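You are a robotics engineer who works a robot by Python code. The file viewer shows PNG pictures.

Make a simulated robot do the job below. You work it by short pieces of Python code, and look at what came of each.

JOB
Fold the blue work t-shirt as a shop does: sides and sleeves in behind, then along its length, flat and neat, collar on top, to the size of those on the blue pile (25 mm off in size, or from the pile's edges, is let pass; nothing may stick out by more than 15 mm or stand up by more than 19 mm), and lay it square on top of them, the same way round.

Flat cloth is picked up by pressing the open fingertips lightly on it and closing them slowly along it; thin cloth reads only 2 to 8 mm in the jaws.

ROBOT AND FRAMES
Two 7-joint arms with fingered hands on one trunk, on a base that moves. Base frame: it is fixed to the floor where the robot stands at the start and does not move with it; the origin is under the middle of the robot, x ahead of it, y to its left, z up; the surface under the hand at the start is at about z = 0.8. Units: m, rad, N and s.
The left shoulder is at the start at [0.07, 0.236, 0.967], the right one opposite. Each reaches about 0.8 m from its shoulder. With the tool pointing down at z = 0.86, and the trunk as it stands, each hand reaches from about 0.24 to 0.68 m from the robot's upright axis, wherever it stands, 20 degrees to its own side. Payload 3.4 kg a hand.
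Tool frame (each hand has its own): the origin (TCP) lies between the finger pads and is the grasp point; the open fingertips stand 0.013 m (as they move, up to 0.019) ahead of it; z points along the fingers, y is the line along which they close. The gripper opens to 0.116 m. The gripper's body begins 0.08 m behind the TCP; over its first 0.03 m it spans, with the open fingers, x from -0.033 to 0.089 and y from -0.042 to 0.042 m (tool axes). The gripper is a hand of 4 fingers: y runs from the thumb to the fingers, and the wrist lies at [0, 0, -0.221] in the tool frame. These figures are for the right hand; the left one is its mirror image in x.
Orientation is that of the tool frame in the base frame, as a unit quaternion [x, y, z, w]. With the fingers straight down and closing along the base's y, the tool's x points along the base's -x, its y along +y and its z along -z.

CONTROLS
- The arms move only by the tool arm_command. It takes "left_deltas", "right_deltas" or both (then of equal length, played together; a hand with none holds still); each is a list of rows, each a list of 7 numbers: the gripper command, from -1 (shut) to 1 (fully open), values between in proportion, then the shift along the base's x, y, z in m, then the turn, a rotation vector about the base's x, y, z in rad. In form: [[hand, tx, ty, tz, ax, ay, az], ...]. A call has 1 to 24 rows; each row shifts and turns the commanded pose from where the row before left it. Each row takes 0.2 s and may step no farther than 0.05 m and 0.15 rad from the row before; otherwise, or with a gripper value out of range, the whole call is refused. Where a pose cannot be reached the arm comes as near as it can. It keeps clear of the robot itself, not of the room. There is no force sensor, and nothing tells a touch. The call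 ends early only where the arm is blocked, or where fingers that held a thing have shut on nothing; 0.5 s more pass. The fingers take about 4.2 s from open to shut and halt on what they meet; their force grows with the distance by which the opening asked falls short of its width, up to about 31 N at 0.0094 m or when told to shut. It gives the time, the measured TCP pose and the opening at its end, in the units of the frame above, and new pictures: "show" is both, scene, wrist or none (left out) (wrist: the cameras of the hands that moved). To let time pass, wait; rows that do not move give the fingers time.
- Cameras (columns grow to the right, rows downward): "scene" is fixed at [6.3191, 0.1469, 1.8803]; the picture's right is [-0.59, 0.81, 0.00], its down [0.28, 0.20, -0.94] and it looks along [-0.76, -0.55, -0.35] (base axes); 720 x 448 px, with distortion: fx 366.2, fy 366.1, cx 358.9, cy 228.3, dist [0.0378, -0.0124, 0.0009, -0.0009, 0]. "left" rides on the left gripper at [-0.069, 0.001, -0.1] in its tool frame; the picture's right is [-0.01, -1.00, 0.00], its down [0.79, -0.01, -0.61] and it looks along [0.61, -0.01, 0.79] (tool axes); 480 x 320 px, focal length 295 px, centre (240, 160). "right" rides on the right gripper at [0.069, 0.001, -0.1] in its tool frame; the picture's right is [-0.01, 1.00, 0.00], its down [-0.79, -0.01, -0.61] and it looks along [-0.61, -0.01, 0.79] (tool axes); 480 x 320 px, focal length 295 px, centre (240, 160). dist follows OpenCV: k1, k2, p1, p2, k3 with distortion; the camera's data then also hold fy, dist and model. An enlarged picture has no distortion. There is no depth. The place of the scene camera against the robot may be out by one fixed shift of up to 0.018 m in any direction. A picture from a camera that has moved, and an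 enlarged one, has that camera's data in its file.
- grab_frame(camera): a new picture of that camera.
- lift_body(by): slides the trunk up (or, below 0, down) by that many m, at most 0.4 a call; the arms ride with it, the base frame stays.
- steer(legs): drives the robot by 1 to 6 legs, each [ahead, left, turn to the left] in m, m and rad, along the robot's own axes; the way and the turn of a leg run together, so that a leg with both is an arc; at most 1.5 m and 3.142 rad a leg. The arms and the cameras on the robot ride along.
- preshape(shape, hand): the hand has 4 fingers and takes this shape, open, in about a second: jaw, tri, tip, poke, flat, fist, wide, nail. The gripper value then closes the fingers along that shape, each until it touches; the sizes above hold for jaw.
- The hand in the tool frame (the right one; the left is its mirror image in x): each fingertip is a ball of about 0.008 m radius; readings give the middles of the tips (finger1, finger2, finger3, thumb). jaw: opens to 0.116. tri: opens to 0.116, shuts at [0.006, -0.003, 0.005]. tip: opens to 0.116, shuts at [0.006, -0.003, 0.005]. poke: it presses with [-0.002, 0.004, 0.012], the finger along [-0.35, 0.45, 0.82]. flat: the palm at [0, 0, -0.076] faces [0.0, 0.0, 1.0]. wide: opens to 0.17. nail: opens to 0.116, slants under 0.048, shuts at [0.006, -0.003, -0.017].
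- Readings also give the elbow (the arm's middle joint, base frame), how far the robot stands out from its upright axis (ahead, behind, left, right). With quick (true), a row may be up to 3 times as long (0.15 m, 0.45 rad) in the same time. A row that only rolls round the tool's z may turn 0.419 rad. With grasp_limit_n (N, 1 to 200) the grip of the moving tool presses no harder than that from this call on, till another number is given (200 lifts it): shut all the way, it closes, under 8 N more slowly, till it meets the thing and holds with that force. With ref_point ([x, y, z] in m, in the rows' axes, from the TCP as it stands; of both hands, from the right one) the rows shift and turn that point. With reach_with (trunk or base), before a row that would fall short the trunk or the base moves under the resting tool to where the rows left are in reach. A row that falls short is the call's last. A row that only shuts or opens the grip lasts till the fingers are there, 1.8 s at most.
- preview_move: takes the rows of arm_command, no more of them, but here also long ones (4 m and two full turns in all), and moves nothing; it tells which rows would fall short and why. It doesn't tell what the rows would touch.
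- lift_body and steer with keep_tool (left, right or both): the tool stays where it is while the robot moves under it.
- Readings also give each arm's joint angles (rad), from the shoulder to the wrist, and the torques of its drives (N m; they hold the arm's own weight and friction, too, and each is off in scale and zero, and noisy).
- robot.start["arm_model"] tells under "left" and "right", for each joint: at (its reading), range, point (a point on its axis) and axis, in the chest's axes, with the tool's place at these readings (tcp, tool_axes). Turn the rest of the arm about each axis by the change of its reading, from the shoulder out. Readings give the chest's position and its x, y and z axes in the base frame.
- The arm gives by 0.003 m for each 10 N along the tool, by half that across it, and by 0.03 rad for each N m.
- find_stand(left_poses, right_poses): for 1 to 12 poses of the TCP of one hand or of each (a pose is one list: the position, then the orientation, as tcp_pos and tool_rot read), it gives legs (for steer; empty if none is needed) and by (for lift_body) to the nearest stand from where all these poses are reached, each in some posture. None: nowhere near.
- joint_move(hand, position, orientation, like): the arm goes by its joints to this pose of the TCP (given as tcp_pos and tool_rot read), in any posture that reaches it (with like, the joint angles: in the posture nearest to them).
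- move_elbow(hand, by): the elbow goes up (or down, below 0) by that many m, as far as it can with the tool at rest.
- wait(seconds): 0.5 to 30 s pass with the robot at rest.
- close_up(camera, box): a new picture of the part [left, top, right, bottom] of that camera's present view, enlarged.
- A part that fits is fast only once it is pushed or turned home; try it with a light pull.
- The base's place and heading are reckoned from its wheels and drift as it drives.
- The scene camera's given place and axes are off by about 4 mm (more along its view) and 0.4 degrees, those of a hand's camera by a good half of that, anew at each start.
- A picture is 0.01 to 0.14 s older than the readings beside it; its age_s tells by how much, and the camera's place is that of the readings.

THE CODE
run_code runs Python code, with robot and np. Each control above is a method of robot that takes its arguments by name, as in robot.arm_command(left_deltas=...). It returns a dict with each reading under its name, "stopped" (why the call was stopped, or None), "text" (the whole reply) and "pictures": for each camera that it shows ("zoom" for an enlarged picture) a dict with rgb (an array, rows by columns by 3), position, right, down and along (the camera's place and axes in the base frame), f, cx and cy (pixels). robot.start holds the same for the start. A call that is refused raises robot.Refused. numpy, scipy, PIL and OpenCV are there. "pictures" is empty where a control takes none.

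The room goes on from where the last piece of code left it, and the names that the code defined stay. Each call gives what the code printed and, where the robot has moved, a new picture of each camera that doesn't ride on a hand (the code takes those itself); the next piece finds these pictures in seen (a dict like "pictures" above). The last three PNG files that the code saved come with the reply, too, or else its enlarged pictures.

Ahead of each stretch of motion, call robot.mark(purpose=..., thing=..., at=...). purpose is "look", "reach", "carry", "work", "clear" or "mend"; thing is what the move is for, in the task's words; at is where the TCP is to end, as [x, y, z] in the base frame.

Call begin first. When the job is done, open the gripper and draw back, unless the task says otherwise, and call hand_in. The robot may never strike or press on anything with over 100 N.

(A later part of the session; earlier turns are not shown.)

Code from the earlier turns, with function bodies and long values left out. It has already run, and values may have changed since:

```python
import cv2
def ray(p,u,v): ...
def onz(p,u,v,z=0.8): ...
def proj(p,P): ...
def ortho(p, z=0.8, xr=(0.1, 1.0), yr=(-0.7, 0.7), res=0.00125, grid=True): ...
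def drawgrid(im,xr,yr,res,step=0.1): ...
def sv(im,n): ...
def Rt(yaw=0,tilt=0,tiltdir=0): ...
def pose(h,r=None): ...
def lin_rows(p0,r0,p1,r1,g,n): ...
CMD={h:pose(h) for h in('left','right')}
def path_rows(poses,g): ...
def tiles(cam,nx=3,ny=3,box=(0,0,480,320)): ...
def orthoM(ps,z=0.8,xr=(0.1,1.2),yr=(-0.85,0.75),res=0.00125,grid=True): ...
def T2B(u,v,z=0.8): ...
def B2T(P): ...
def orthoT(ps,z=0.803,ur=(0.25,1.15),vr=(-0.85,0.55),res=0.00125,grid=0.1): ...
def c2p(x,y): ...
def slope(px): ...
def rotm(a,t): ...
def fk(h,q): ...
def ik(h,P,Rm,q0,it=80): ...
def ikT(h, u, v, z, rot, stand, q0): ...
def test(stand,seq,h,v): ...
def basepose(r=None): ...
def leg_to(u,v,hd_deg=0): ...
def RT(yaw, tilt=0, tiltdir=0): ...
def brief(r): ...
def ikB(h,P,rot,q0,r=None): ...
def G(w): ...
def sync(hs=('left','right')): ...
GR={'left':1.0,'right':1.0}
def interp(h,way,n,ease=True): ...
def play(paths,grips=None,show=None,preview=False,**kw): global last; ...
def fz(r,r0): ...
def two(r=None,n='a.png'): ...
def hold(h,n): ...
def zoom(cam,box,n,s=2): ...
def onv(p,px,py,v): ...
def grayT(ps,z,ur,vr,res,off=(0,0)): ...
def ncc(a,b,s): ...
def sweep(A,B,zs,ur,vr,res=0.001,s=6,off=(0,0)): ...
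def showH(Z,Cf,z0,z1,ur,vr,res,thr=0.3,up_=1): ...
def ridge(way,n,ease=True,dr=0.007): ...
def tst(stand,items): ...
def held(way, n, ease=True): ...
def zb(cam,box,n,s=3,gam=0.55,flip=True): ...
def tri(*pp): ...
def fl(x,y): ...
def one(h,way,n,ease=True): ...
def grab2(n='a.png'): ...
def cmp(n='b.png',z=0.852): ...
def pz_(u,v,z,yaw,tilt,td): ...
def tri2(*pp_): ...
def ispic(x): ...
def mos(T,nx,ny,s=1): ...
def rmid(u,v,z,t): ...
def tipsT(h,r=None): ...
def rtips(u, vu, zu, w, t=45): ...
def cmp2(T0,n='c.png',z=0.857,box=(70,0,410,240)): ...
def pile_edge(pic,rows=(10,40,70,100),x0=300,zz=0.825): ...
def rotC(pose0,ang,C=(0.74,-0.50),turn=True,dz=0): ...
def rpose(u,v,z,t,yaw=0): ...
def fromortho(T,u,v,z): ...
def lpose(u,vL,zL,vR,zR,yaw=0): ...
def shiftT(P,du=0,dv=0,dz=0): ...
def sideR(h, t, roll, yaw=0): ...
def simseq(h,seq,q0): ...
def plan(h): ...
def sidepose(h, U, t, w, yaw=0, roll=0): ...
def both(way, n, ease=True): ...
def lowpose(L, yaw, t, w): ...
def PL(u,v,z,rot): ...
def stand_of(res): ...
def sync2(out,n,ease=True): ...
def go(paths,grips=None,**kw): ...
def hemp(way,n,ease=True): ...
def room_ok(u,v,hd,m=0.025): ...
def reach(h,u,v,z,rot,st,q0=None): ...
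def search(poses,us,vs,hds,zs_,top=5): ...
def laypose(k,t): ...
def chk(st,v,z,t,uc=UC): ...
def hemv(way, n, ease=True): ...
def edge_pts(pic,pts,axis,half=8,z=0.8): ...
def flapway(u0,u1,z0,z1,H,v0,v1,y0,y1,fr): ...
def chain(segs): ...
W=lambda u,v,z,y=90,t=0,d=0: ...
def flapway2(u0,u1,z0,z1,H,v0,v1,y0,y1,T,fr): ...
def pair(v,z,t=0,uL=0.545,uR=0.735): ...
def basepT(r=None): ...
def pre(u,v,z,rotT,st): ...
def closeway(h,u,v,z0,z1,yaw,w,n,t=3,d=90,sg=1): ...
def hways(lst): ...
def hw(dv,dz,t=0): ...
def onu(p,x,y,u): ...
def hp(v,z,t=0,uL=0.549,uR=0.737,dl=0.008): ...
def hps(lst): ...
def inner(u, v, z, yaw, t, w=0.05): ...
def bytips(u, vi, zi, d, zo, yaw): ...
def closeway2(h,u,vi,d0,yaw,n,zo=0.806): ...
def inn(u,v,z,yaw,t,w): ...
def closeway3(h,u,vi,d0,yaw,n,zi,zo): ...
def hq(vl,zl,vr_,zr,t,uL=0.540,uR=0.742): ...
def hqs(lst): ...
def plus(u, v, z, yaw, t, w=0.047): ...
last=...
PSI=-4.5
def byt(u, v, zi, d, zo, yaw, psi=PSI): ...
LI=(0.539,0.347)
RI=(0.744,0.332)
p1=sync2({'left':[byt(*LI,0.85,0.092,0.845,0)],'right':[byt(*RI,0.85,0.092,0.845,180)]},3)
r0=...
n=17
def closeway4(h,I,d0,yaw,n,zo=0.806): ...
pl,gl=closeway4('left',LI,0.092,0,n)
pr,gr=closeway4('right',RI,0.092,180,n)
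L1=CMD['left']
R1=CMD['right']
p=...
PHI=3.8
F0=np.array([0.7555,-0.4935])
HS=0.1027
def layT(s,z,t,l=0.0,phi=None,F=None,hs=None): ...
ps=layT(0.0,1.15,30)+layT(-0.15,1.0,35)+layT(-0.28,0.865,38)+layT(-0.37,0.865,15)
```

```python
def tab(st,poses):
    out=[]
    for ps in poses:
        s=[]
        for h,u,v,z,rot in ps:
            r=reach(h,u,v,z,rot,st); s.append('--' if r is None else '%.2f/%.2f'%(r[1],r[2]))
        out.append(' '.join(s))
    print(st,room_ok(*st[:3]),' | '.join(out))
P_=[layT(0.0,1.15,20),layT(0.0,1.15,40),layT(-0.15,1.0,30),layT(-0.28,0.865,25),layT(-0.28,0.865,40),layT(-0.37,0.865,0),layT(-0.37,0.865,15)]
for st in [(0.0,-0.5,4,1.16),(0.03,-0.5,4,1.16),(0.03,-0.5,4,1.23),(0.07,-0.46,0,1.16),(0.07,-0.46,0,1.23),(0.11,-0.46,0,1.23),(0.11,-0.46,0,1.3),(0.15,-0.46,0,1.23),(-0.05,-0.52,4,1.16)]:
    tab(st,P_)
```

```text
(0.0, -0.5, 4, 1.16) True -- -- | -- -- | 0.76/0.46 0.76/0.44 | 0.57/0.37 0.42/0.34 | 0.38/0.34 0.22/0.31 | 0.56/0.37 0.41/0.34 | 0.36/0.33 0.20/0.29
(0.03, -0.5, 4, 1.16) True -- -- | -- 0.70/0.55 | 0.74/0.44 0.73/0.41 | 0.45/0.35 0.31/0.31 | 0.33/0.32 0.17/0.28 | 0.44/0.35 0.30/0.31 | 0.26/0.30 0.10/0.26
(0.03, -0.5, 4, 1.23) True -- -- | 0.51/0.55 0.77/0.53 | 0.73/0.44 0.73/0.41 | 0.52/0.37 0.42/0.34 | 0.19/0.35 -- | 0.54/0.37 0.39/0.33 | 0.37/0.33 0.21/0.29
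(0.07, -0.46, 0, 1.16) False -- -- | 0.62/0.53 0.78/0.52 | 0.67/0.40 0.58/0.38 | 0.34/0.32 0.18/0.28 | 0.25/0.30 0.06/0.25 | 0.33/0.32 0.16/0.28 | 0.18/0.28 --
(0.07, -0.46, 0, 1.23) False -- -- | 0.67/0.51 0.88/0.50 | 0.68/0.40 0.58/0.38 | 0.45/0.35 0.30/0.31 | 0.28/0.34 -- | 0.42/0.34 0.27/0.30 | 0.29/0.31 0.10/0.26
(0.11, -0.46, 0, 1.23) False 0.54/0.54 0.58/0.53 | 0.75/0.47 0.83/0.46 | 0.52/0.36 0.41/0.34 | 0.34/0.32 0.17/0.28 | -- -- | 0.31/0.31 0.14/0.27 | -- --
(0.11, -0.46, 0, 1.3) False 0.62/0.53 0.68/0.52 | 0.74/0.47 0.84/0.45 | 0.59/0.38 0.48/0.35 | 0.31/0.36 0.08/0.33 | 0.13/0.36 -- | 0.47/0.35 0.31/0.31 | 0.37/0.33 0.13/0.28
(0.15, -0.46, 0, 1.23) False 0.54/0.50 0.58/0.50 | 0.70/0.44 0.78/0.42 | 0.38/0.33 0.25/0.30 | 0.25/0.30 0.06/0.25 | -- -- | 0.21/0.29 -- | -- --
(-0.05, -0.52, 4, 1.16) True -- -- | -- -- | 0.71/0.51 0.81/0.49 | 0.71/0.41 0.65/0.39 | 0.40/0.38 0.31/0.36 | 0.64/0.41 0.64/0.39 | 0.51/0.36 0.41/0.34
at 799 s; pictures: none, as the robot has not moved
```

```python
def hold2(cu,cv,z,a,t,hs=HS):
    # centre, height, heading a of the packet's front side, tool lean t toward it
    e=np.array([np.cos(np.radians(a)),np.sin(np.radians(a))]); nrm=np.array([-e[1],e[0]]); c=np.array([cu,cv])
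    return {'left':W(*(c+hs*nrm),z,a-90,t,a),'right':W(*(c-hs*nrm),z,a+90,t,a)}
def hold2s(lst):
    ws=[hold2(*x) for x in lst]; return {h:[w[h] for w in ws] for h in('left','right')}
p=sync2(hold2s([(0.634,0.24,0.975,85.5,-5),(0.63,0.19,1.06,85.5,0),(0.63,0.19,1.115,85.5,0)]),11)
if go(p):
    last=robot.lift_body(by=0.06); sync(); brief(last)
pp=grab2('a.png')
zs_=zoom('scene',[596,126,696,196],'c.png',2)
```

```text
every row is in reach
t 802.8 stopped None base [0.2354, 0.0956, 0.863] chest [0.243, 0.0986, 1.1625]
left T [0.5273 0.1998 1.1146] w 0.0191 zaxis [-0.004 -0.002 -1.   ] xaxis [-0.997  0.076  0.004] q [1.977, 0.042, -1.356, 1.702, -1.131, 1.73, -0.627] tq [8.97, 2.77, 6.51, -2.45, 0.15, -0.04, 0.02]
right T [0.7319 0.1827 1.1145] w 0.0173 zaxis [-0.002 -0.002 -1.   ] xaxis [ 0.997 -0.08  -0.002] q [1.943, 0.925, -1.482, 1.789, -1.257, 1.894, 0.155] tq [11.64, -2.77, 7.04, 0.27, 0.0, 0.01, -0.07]
t 804.0 stopped None base [0.2354, 0.0956, 0.863] chest [0.2431, 0.0986, 1.2231]
left T [0.5279 0.1995 1.1736] w 0.0191 zaxis [-0.004 -0.002 -1.   ] xaxis [-0.997  0.076  0.004] q [1.979, 0.042, -1.361, 1.702, -1.131, 1.724, -0.628] tq [9.67, 3.28, 6.6, -2.7, 0.13, 0.05, -0.03]
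right T [0.7322 0.1832 1.1743] w 0.0173 zaxis [-0.002 -0.002 -1.   ] xaxis [ 0.997 -0.08  -0.002] q [1.939, 0.923, -1.482, 1.787, -1.26, 1.892, 0.155] tq [12.35, -2.7, 7.29, -0.23, 0.08, 0.12, -0.11]
at 804 s; pictures: scene, a.png, c.png
```

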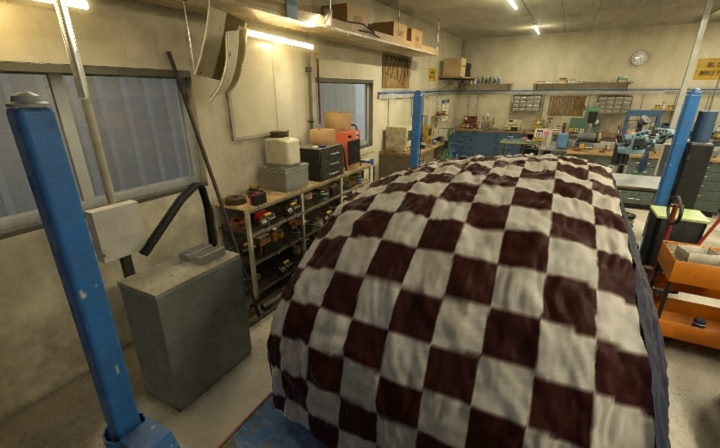

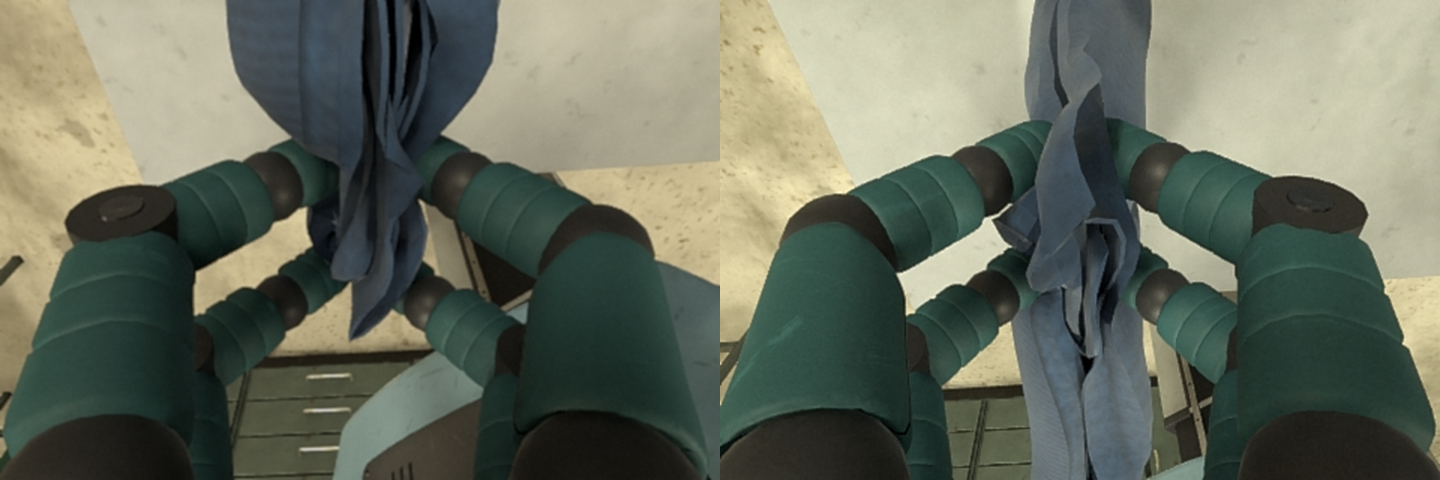

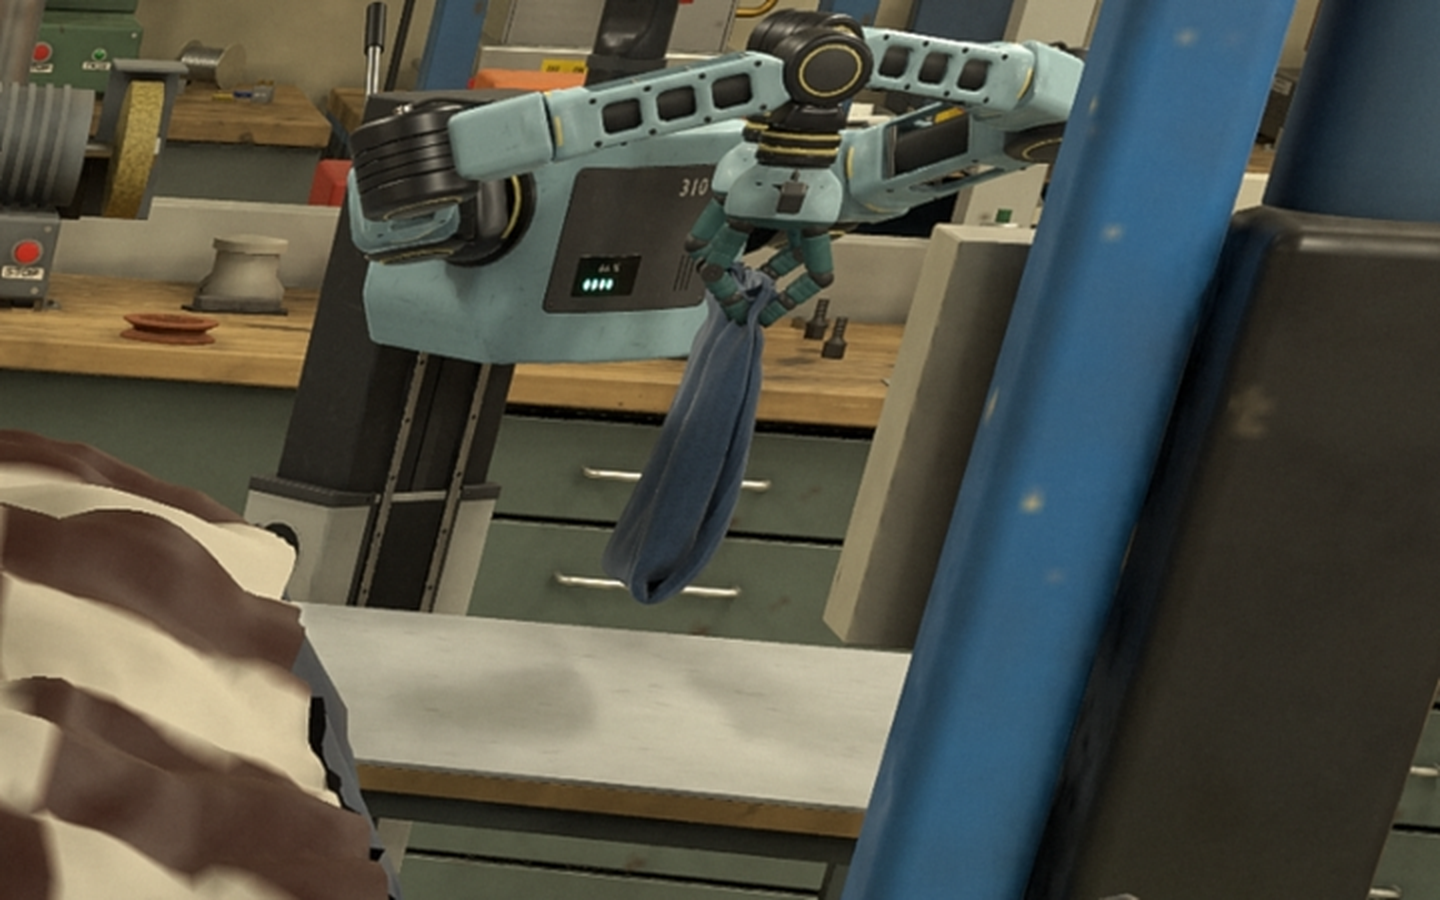

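```python
bu,bv,bh=basepT(); e=np.array([np.cos(np.radians(bh)),np.sin(np.radians(bh))]); nr=np.array([-e[1],e[0]])
c=np.array([bu,bv])+0.53*e-0.01*nr
ways=[(0.63+(c[0]-0.63)*x,0.19+(c[1]-0.19)*x,1.175,85.5+(bh-85.5)*x,22*x) for x in (0.25,0.5,0.75,1)]
p=sync2(hold2s(ways),12)
go(p)
zs_=zoom('scene',[606,126,696,196],'c.png',2)
pp=grab2('a.png')
```

```text
every row is in reach
t 808.3 stopped None base [0.2354, 0.0956, 0.863] chest [0.2425, 0.1001, 1.2234]
left T [0.5817 0.4818 1.1766] w 0.0187 zaxis [ 0.285  0.243 -0.927] xaxis [-0.658  0.753 -0.005] q [1.915, 0.569, -1.492, 1.702, -1.597, 1.627, -2.011] tq [11.46, -0.49, 6.44, -2.01, -0.28, -0.15, -0.08]
right T [0.7185 0.3286 1.1749] w 0.0166 zaxis [ 0.286  0.248 -0.926] xaxis [ 0.664 -0.747  0.005] q [1.951, 0.604, -1.541, 1.717, -1.576, 1.599, 1.108] tq [13.84, -0.41, 7.52, -0.16, -0.47, 0.0, 0.06]
at 809 s; pictures: scene, c.png, a.png
```

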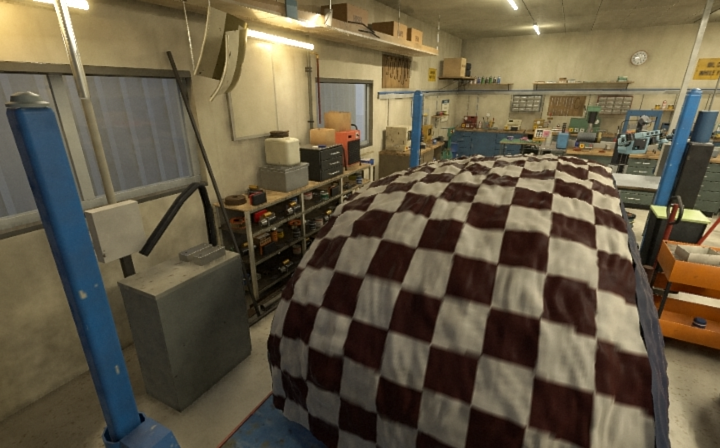

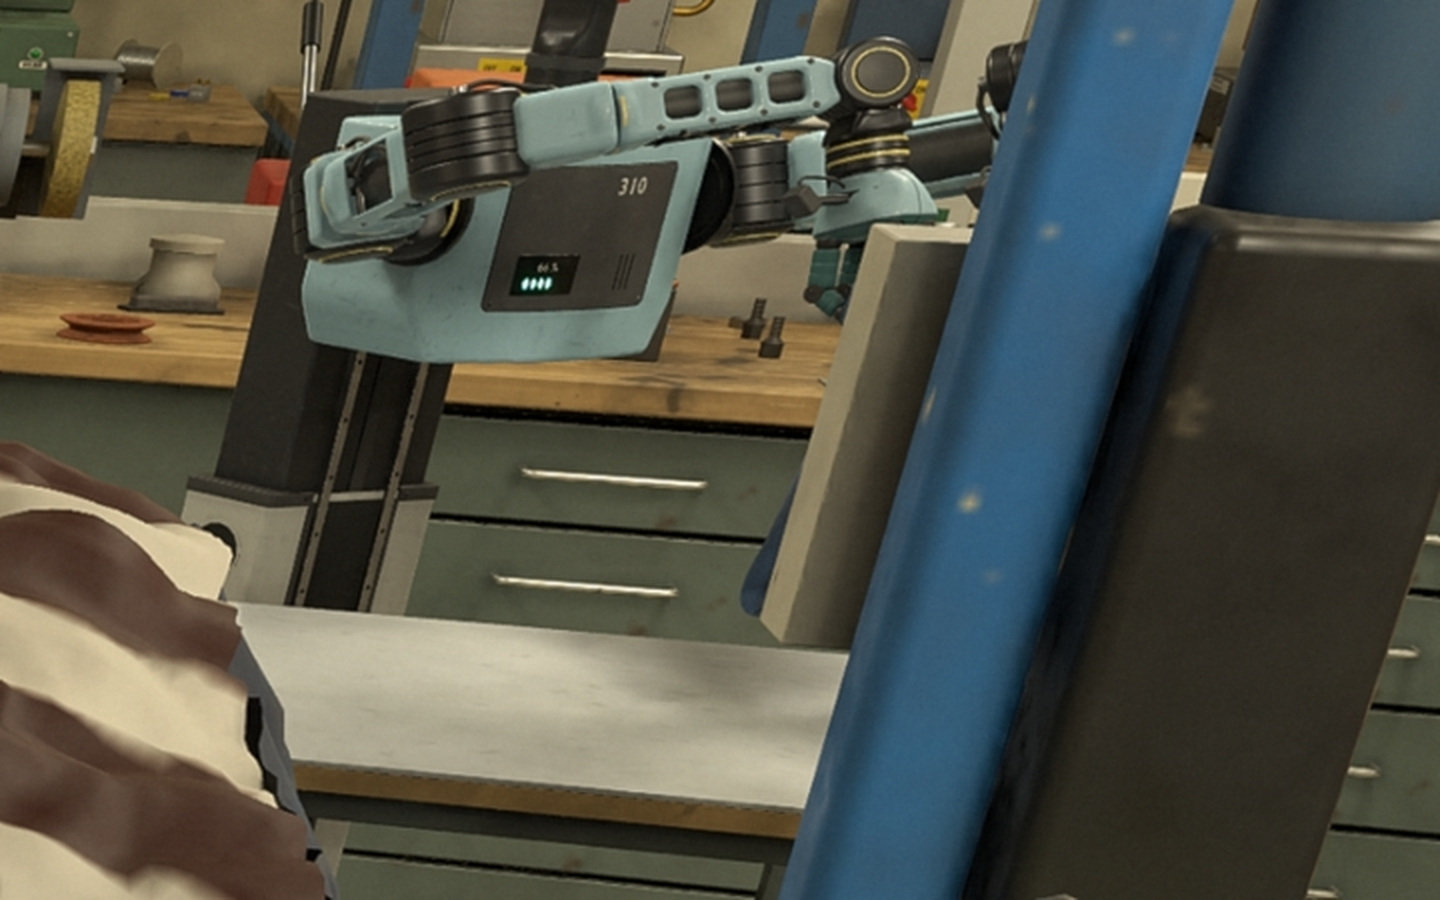

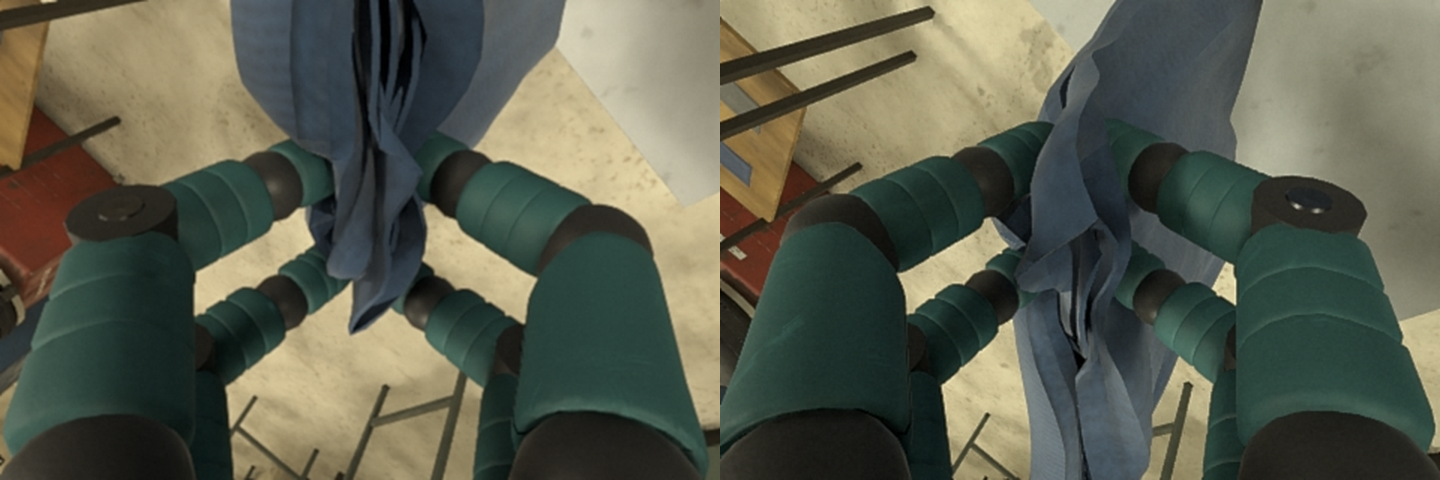

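```python
import inspect
print(basepT(), GR)
print(last['text'][:2500])
```

```text
(np.float64(0.24641405183354792), np.float64(0.061908279405694724), np.float64(41.44625771979005)) {'left': -1.0, 'right': -1.0}
time_s: 808.3
left_tcp_pos: [0.509, 0.5581, 1.1766]
left_tool_rot: [0.342, 0.92, 0.178, 0.069]
left_width: 0.0187
left_shape: jaw
left_fingertips: [[-0.0192, 0.0066, -0.0005], [0.0186, 0.0074, 0.001], [0.0187, -0.0082, 0.0011], [-0.0186, -0.0124, 0.0016]]
left_joint angles: [1.915, 0.569, -1.492, 1.702, -1.597, 1.627, -2.011]
left_joint torques: [11.46, -0.49, 6.44, -2.01, -0.28, -0.15, -0.08]
left_elbow: [0.163, 0.559, 1.309]
right_tcp_pos: [0.6658, 0.4254, 1.1749]
right_tool_rot: [0.921, -0.338, 0.069, -0.18]
right_width: 0.0166
right_shape: jaw
right_fingertips: [[0.019, 0.0073, 0.0016], [-0.0188, 0.0114, 0.0016], [-0.0192, -0.013, 0.0036], [0.018, -0.009, 0.001]]
right_joint angles: [1.951, 0.604, -1.541, 1.717, -1.576, 1.599, 1.108]
right_joint torques: [13.84, -0.41, 7.52, -0.16, -0.47, 0.0, 0.06]
right_elbow: [0.71, 0.08, 1.314]
left joints allow a turn about the tool's z of: [0.873, -5.061]
right joints allow a turn about the tool's z of: [1.92, -4.014]
trunk travel left (down, up): [-0.73, 0.21]
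robot x, y, heading: [0.2354, 0.0956, 0.863]
stands out: [0.56, 0.26, 0.42, 0.43]
chest position: [0.2425, 0.1001, 1.2234]
chest axes: [[0.6517, 0.7584, -0.0033], [-0.7584, 0.6517, 0.0001], [0.0022, 0.0024, 1.0]]
at 809 s; pictures: none, as the robot has not moved
```

```python
lg=leg_to(0.03,-0.52,4); print(lg)
robot.mark(purpose='carry',thing='folded blue work t-shirt onto the blue pile',at=list(map(float,T2B(0.56,-0.49,1.175))))
last=robot.steer(legs=[lg]); sync(); brief(last); print(last['stopped'], basepT())
pl,pr=robot.grab_frame(camera='left')['pictures']['left'],robot.grab_frame(camera='right')['pictures']['right']
from PIL import Image
Image.fromarray(np.hstack([cv2.resize(pl['rgb'],None,fx=1.6,fy=1.6),cv2.resize(pr['rgb'],None,fx=1.6,fy=1.6)])).save('a.png')
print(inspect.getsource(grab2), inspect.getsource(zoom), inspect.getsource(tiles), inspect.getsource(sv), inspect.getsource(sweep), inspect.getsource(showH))
```

```text
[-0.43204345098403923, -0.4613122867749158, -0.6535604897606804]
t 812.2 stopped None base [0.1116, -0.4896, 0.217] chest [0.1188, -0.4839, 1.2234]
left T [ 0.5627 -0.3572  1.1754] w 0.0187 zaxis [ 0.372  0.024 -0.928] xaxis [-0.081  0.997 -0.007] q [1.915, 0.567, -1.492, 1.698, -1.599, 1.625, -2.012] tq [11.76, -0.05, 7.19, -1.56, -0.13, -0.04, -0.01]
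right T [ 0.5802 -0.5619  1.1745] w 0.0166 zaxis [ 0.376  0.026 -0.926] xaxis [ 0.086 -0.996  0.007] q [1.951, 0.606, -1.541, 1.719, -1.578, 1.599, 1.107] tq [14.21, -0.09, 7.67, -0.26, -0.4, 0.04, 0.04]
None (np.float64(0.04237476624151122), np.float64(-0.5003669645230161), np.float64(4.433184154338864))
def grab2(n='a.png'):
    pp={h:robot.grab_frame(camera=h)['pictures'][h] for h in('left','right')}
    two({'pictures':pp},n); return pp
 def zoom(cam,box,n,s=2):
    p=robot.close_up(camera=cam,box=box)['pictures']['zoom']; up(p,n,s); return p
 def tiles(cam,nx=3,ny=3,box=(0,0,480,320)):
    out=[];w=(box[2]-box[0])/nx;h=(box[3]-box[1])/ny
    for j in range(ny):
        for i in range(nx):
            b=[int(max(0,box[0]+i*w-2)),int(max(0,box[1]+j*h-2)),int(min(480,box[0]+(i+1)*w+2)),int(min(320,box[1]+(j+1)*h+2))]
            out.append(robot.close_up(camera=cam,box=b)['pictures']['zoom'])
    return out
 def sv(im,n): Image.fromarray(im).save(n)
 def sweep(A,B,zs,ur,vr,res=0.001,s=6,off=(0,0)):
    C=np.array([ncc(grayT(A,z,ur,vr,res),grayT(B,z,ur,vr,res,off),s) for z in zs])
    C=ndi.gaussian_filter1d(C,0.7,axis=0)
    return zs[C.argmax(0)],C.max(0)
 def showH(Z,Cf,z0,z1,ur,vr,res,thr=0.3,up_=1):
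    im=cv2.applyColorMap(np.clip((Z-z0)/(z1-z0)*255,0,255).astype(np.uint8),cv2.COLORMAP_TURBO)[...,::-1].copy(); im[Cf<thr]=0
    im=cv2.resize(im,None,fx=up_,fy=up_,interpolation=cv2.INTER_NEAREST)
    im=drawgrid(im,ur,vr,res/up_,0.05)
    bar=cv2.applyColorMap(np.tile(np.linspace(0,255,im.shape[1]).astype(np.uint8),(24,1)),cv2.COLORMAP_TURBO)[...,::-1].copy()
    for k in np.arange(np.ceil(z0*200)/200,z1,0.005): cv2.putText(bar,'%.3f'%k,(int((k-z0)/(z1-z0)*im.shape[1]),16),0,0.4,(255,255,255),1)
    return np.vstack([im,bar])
at 812 s; pictures: scene, a.png
```

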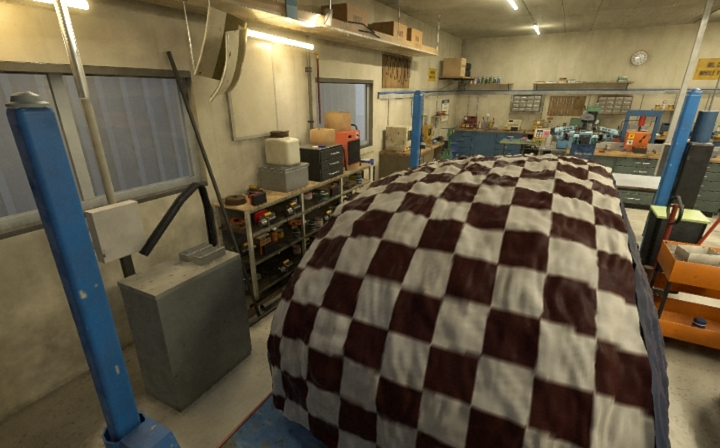

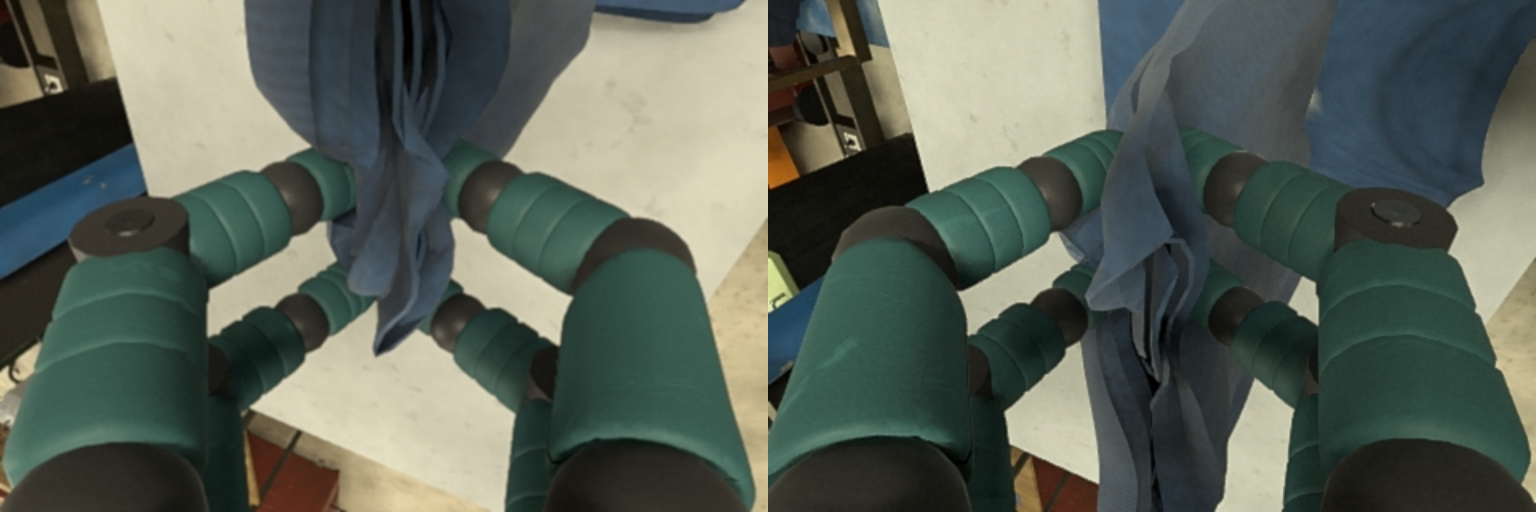

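```python
tl=tiles('left'); tr=tiles('right')
a=orthoT(tl,0.838,(0.3,0.9),(-0.75,-0.2),0.001,0.05); b=orthoT(tr,0.838,(0.3,0.9),(-0.75,-0.2),0.001,0.05)
sv(np.hstack([a,b]),'a.png')
print(B2T(pl['position']),B2T(pr['position']))
z=zoom('scene',[540,100,660,175],'b.png',2)
```

```text
[ 0.53022957 -0.42846347  1.2693    ] [ 0.54896859 -0.63427438  1.2673    ]
at 814 s; pictures: a.png, b.png
```

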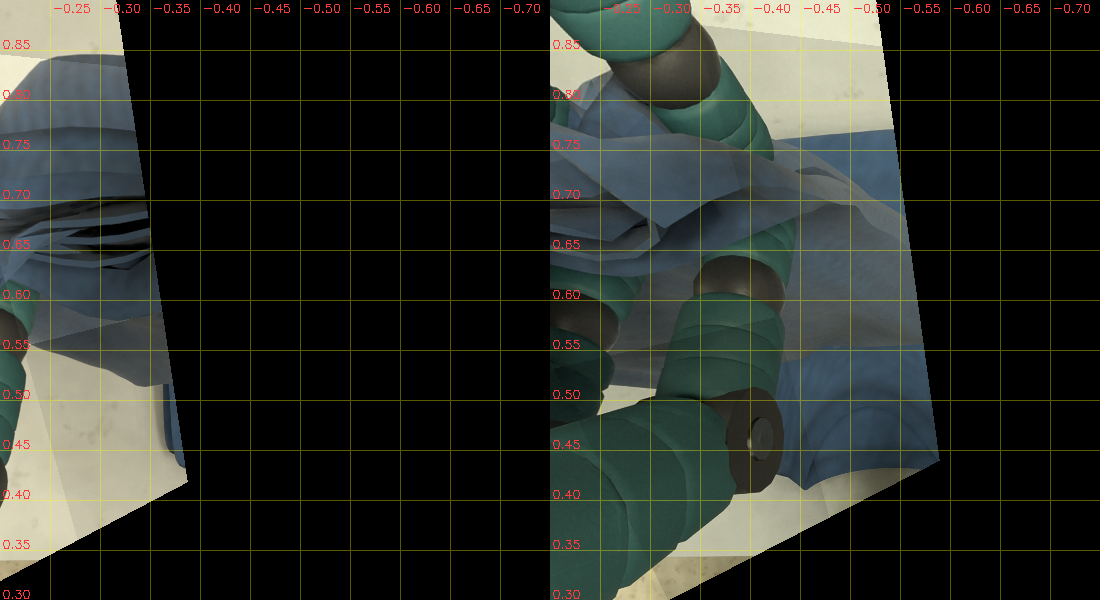

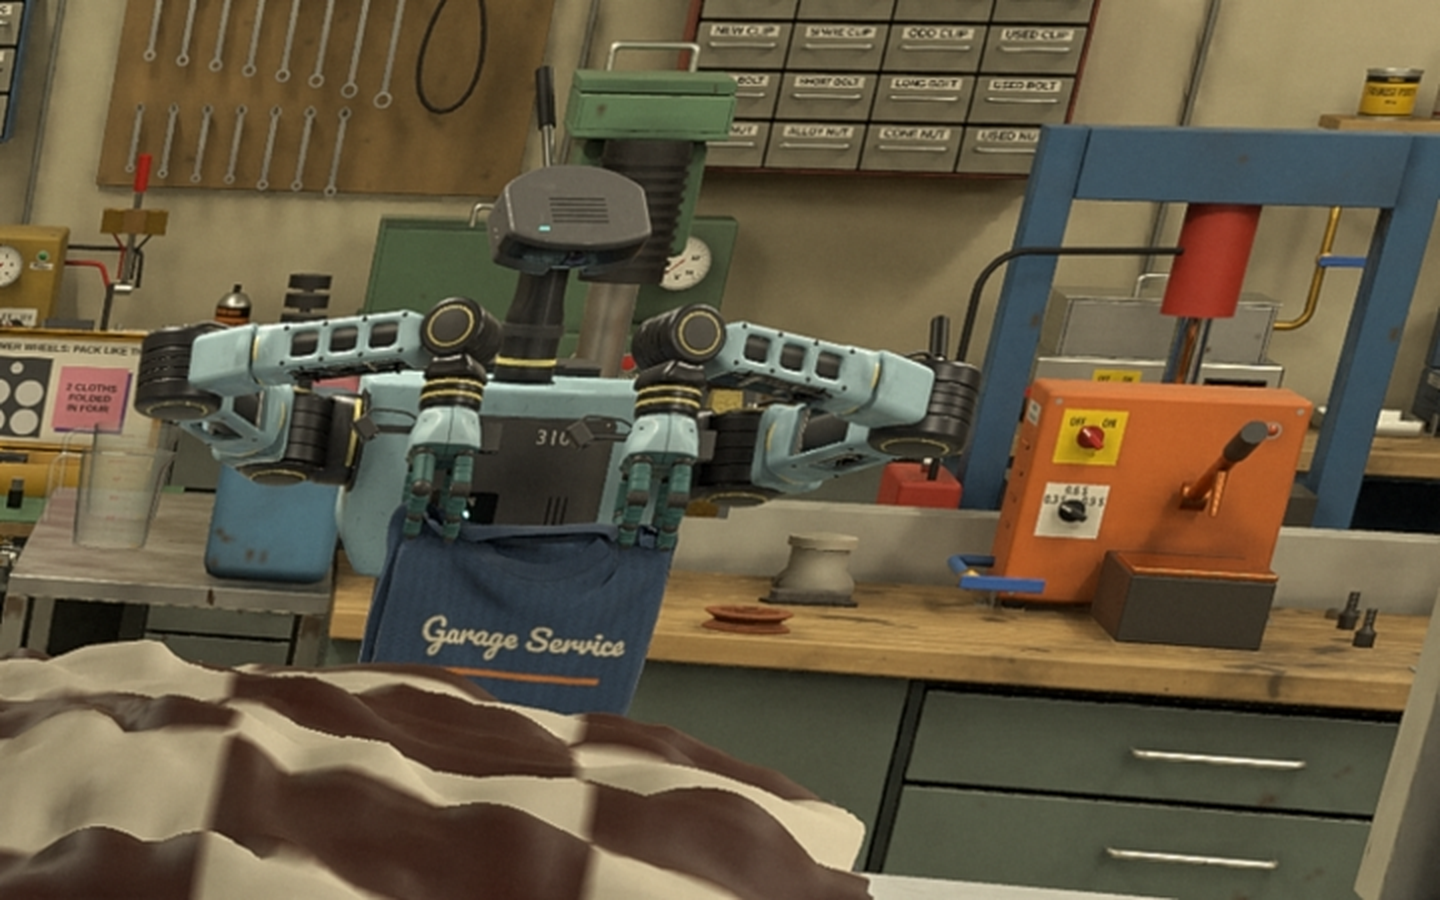

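```python
a=orthoT(tl,0.838,(0.38,0.58),(-0.45,-0.25),0.0004,0.02); b=orthoT(tr,0.838,(0.38,0.58),(-0.62,-0.42),0.0004,0.02); c=orthoT(tr,0.838,(0.66,0.86),(-0.6,-0.4),0.0004,0.02)
sv(np.hstack([a,b,c]),'a.png'); print(F0,PHI,HS)
```

```text
[ 0.7555 -0.4935] 3.8 0.1027
at 814 s; pictures: a.png
```

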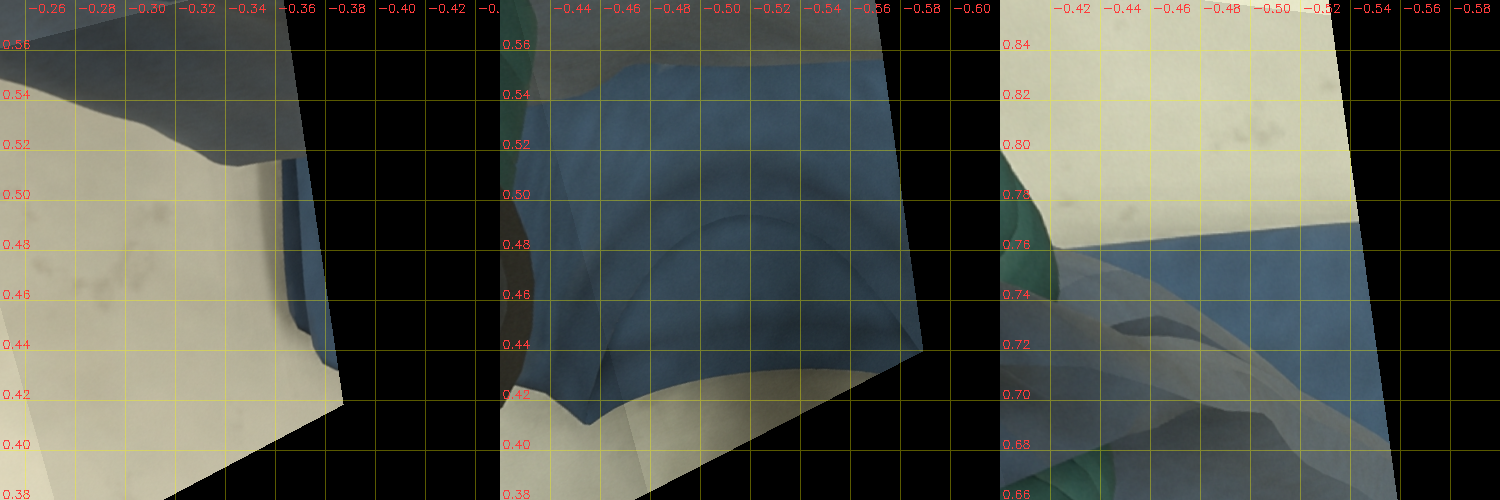

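```python
F0=np.array([0.766,-0.494]); PHI=4.6
b=basepT(); print(b)
for cz in (1.223,1.16,1.1):
    st=(b[0],b[1],b[2],cz)
    tab(st,[layT(0.0,1.15,40),layT(0.01,1.14,45),layT(0.02,1.13,50),layT(0.0,1.11,45),layT(-0.08,1.06,40),layT(-0.15,1.0,35),layT(-0.22,0.93,30),layT(-0.277,0.865,30),layT(-0.277,0.865,15),layT(-0.37,0.87,10)])
```

```text
(np.float64(0.04237476624151122), np.float64(-0.5003669645230161), np.float64(4.433184154338864))
(np.float64(0.04237476624151122), np.float64(-0.5003669645230161), np.float64(4.433184154338864), 1.223) False 0.49/0.55 0.79/0.53 | 0.53/0.55 0.82/0.52 | 0.54/0.54 0.82/0.52 | 0.57/0.53 0.85/0.51 | 0.74/0.47 0.78/0.44 | 0.70/0.42 0.64/0.39 | 0.62/0.39 0.47/0.35 | 0.44/0.36 0.28/0.33 | 0.67/0.40 0.52/0.36 | 0.40/0.34 0.23/0.29
(np.float64(0.04237476624151122), np.float64(-0.5003669645230161), np.float64(4.433184154338864), 1.16) False -- 0.72/0.54 | -- 0.77/0.53 | 0.51/0.55 0.81/0.52 | 0.54/0.54 0.84/0.52 | 0.75/0.48 0.81/0.45 | 0.75/0.42 0.64/0.39 | 0.57/0.37 0.41/0.34 | 0.42/0.34 0.25/0.30 | 0.59/0.38 0.43/0.34 | 0.32/0.32 0.14/0.27
(np.float64(0.04237476624151122), np.float64(-0.5003669645230161), np.float64(4.433184154338864), 1.1) False -- -- | -- 0.68/0.55 | -- 0.74/0.54 | -- 0.77/0.53 | 0.72/0.49 0.74/0.46 | 0.69/0.43 0.67/0.40 | 0.57/0.37 0.40/0.34 | 0.37/0.33 0.19/0.28 | 0.55/0.37 0.39/0.33 | 0.28/0.31 0.10/0.26
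at 814 s; pictures: none, as the robot has not moved
```

```python
def layH(s,z,t,l=0.0,hs=None):
    e=np.array([np.cos(np.radians(PHI)),np.sin(np.radians(PHI))]); nrm=np.array([-e[1],e[0]]); c=F0+s*e+l*nrm
    return hold2(c[0],c[1],z,PHI,t,HS if hs is None else hs)
def layHs(lst):
    ws=[layH(*x) for x in lst]; return {h:[w[h] for w in ws] for h in('left','right')}
p=sync2(layHs([(-0.08,1.17,33),(0.003,1.145,43)]),10)
robot.mark(purpose='carry',thing='folded blue work t-shirt onto the blue pile',at=list(map(float,p['right'][-1][0])))
go(p)
pp=grab2()
z=zoom('scene',[560,110,640,165],'b.png',2)
```

```text
every row is in reach
t 817.3 stopped None base [0.1115, -0.4898, 0.217] chest [0.1188, -0.4861, 1.2234]
left T [ 0.7593 -0.3934  1.1456] w 0.0176 zaxis [ 0.683  0.057 -0.729] xaxis [-0.084  0.996 -0.   ] q [1.775, 0.154, -1.632, 0.983, -1.972, 1.162, -2.21] tq [14.44, 0.51, 5.41, -1.5, -0.5, -0.36, -0.05]
right T [ 0.7755 -0.5973  1.1456] w 0.0162 zaxis [ 0.679  0.053 -0.732] xaxis [ 0.081 -0.997  0.003] q [1.773, 0.483, -1.618, 1.211, -1.953, 1.129, 0.824] tq [16.76, -1.12, 7.01, 0.46, -0.77, -0.61, 0.02]
at 818 s; pictures: scene, a.png, b.png
```

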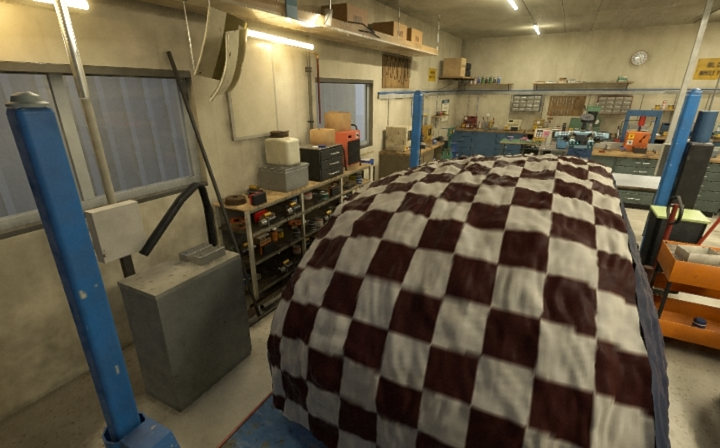

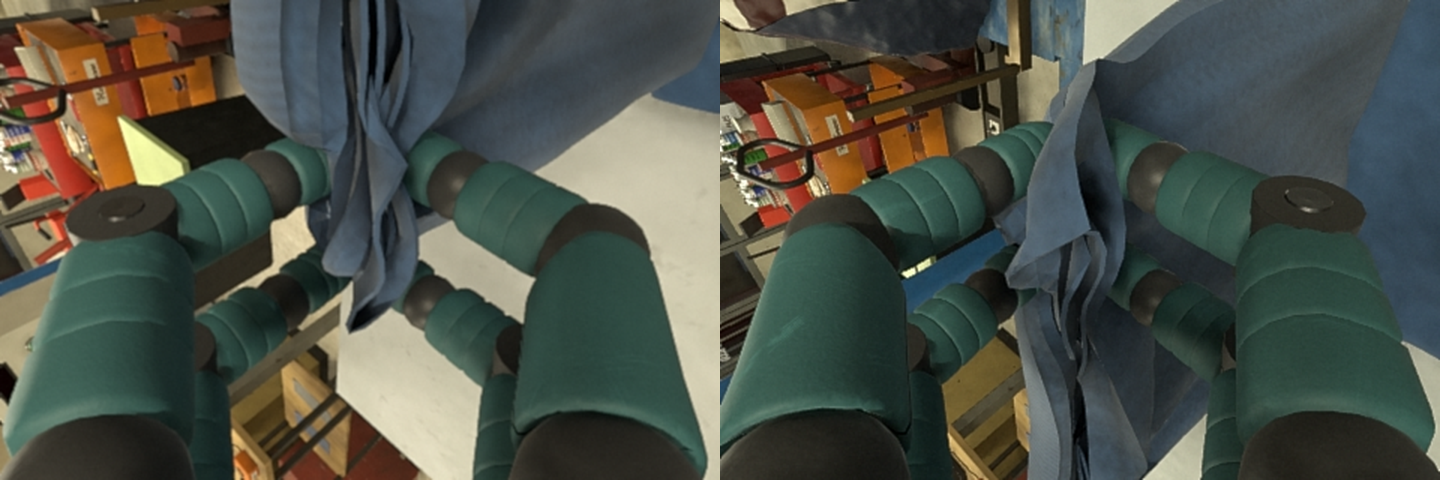

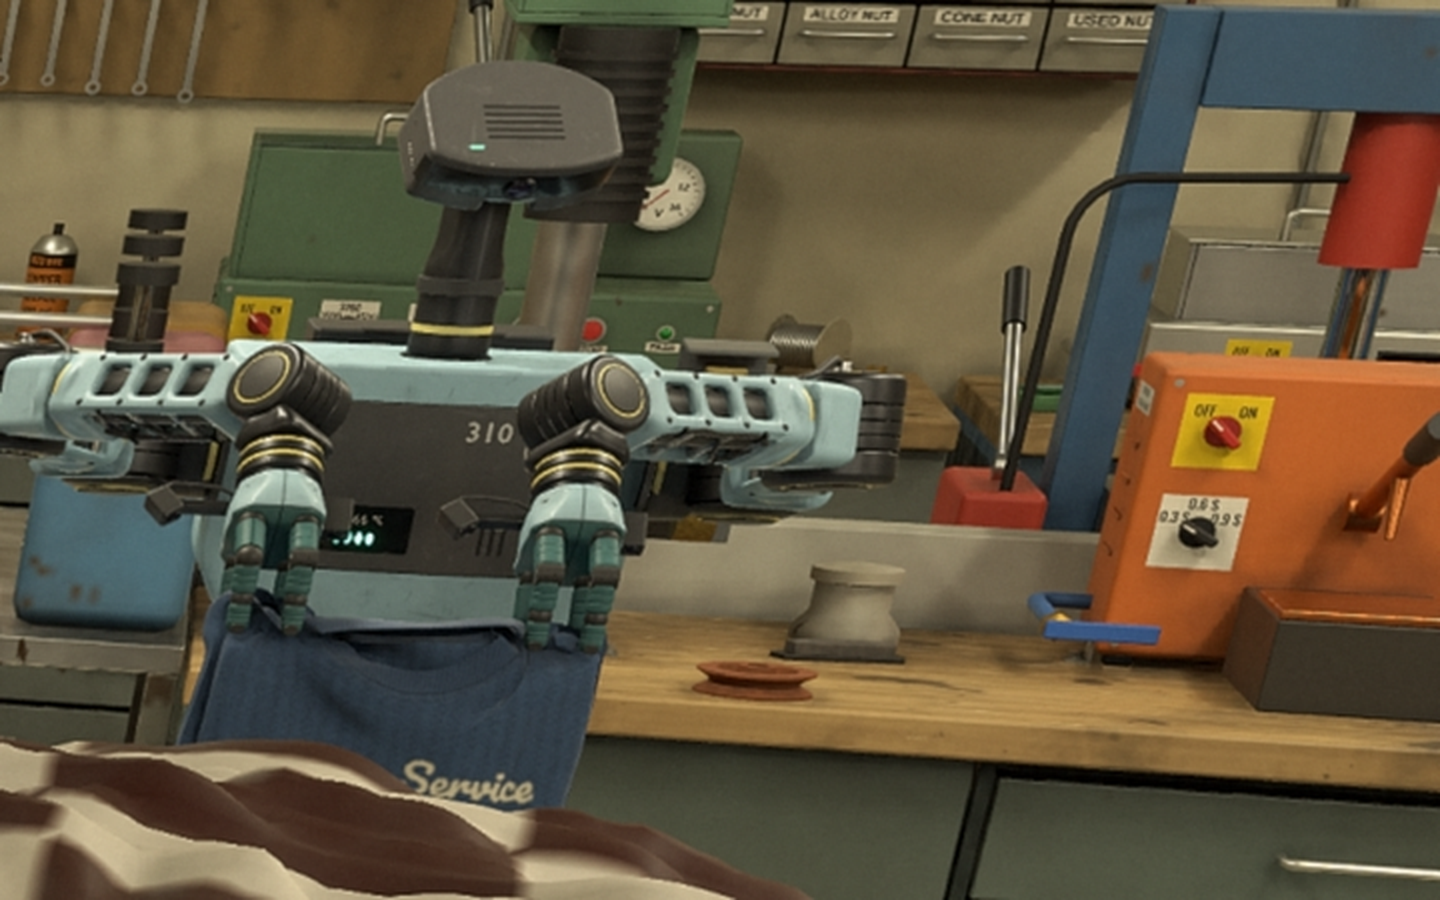

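```python
tl=tiles('left'); tr=tiles('right')
a=orthoT(tl,0.838,(0.6,0.95),(-0.6,-0.2),0.0006,0.05); b=orthoT(tr,0.838,(0.6,0.95),(-0.7,-0.3),0.0006,0.05)
sv(np.hstack([a,b]),'a.png')
print(B2T(pp['left']['position']),B2T(pp['right']['position']))
zl=zoom('left',[280,0,480,133],'b.png',2); zr=zoom('right',[280,0,480,260],'c.png',2)
```

```text
[ 0.69606521 -0.46782641  1.2193    ] [ 0.71408    -0.67232374  1.2183    ]
at 818 s; pictures: a.png, b.png, c.png
```

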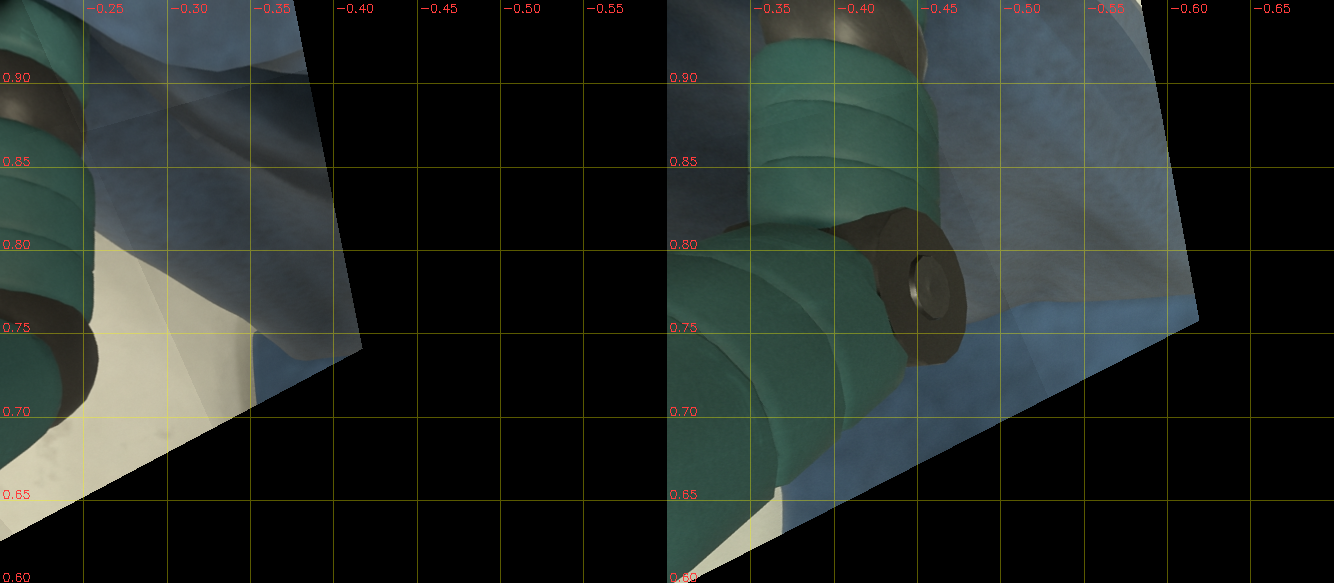

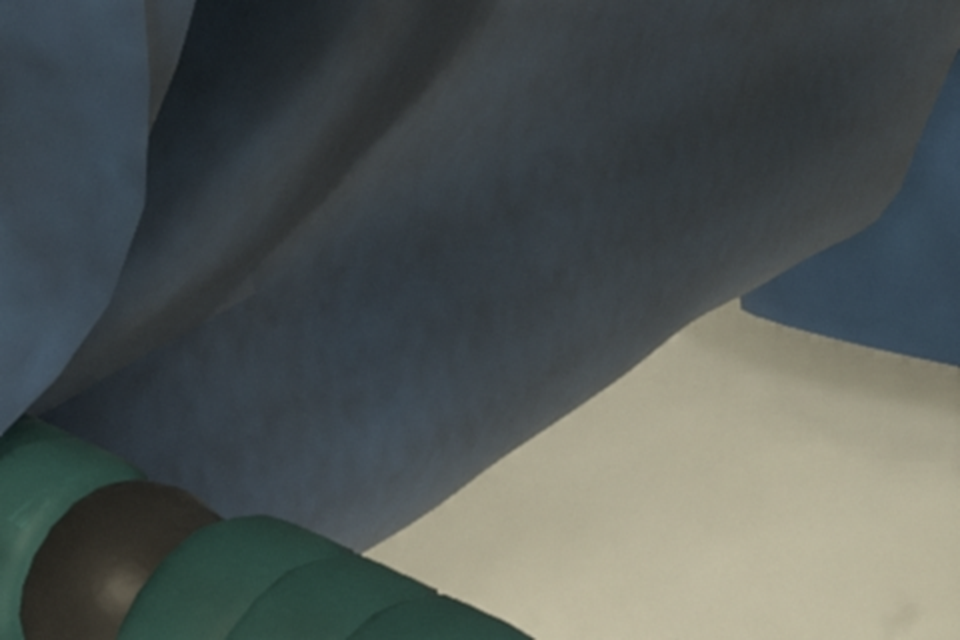

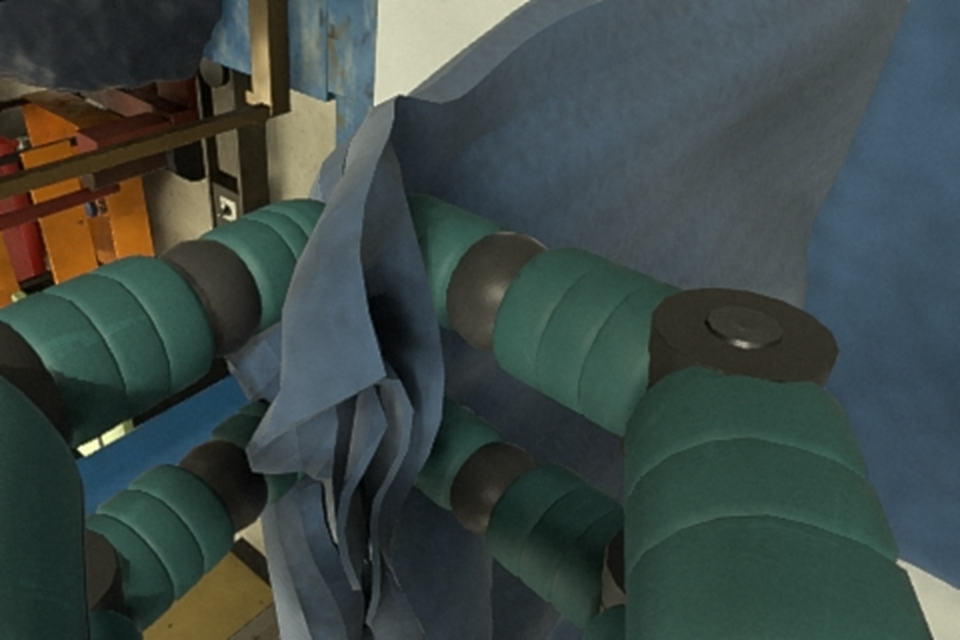

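```python
p=sync2(layHs([(0.02,1.125,49),(0.010,1.10,47),(-0.06,1.065,43),(-0.15,0.995,39),(-0.20,0.945,37)]),14)
robot.mark(purpose='carry',thing='folded blue work t-shirt onto the blue pile',at=list(map(float,p['right'][-1][0])))
go(p)
pp=grab2()
tl=tiles('left'); tr=tiles('right')
a=orthoT(tl,0.85,(0.45,0.9),(-0.6,-0.2),0.0006,0.05); b=orthoT(tr,0.85,(0.45,0.9),(-0.7,-0.3),0.0006,0.05)
sv(np.hstack([a,b]),'b.png')
```

```text
every row is in reach
t 822.2 stopped None base [0.1115, -0.4898, 0.217] chest [0.1175, -0.4864, 1.2215]
left T [ 0.5569 -0.4094  0.9457] w 0.0169 zaxis [ 0.604  0.051 -0.796] xaxis [-0.084  0.997  0.001] q [1.566, 0.461, -1.874, 1.93, -2.368, 1.297, -1.459] tq [10.96, -0.31, 6.74, -0.62, -0.44, 0.02, -0.13]
right T [ 0.5728 -0.6143  0.9461] w 0.0162 zaxis [ 0.601  0.054 -0.798] xaxis [ 0.084 -0.996 -0.004] q [1.555, 0.876, -1.883, 2.119, -2.429, 1.171, 1.497] tq [11.71, -0.95, 7.08, 2.64, -0.6, 0.04, -0.03]
at 823 s; pictures: scene, a.png, b.png
```

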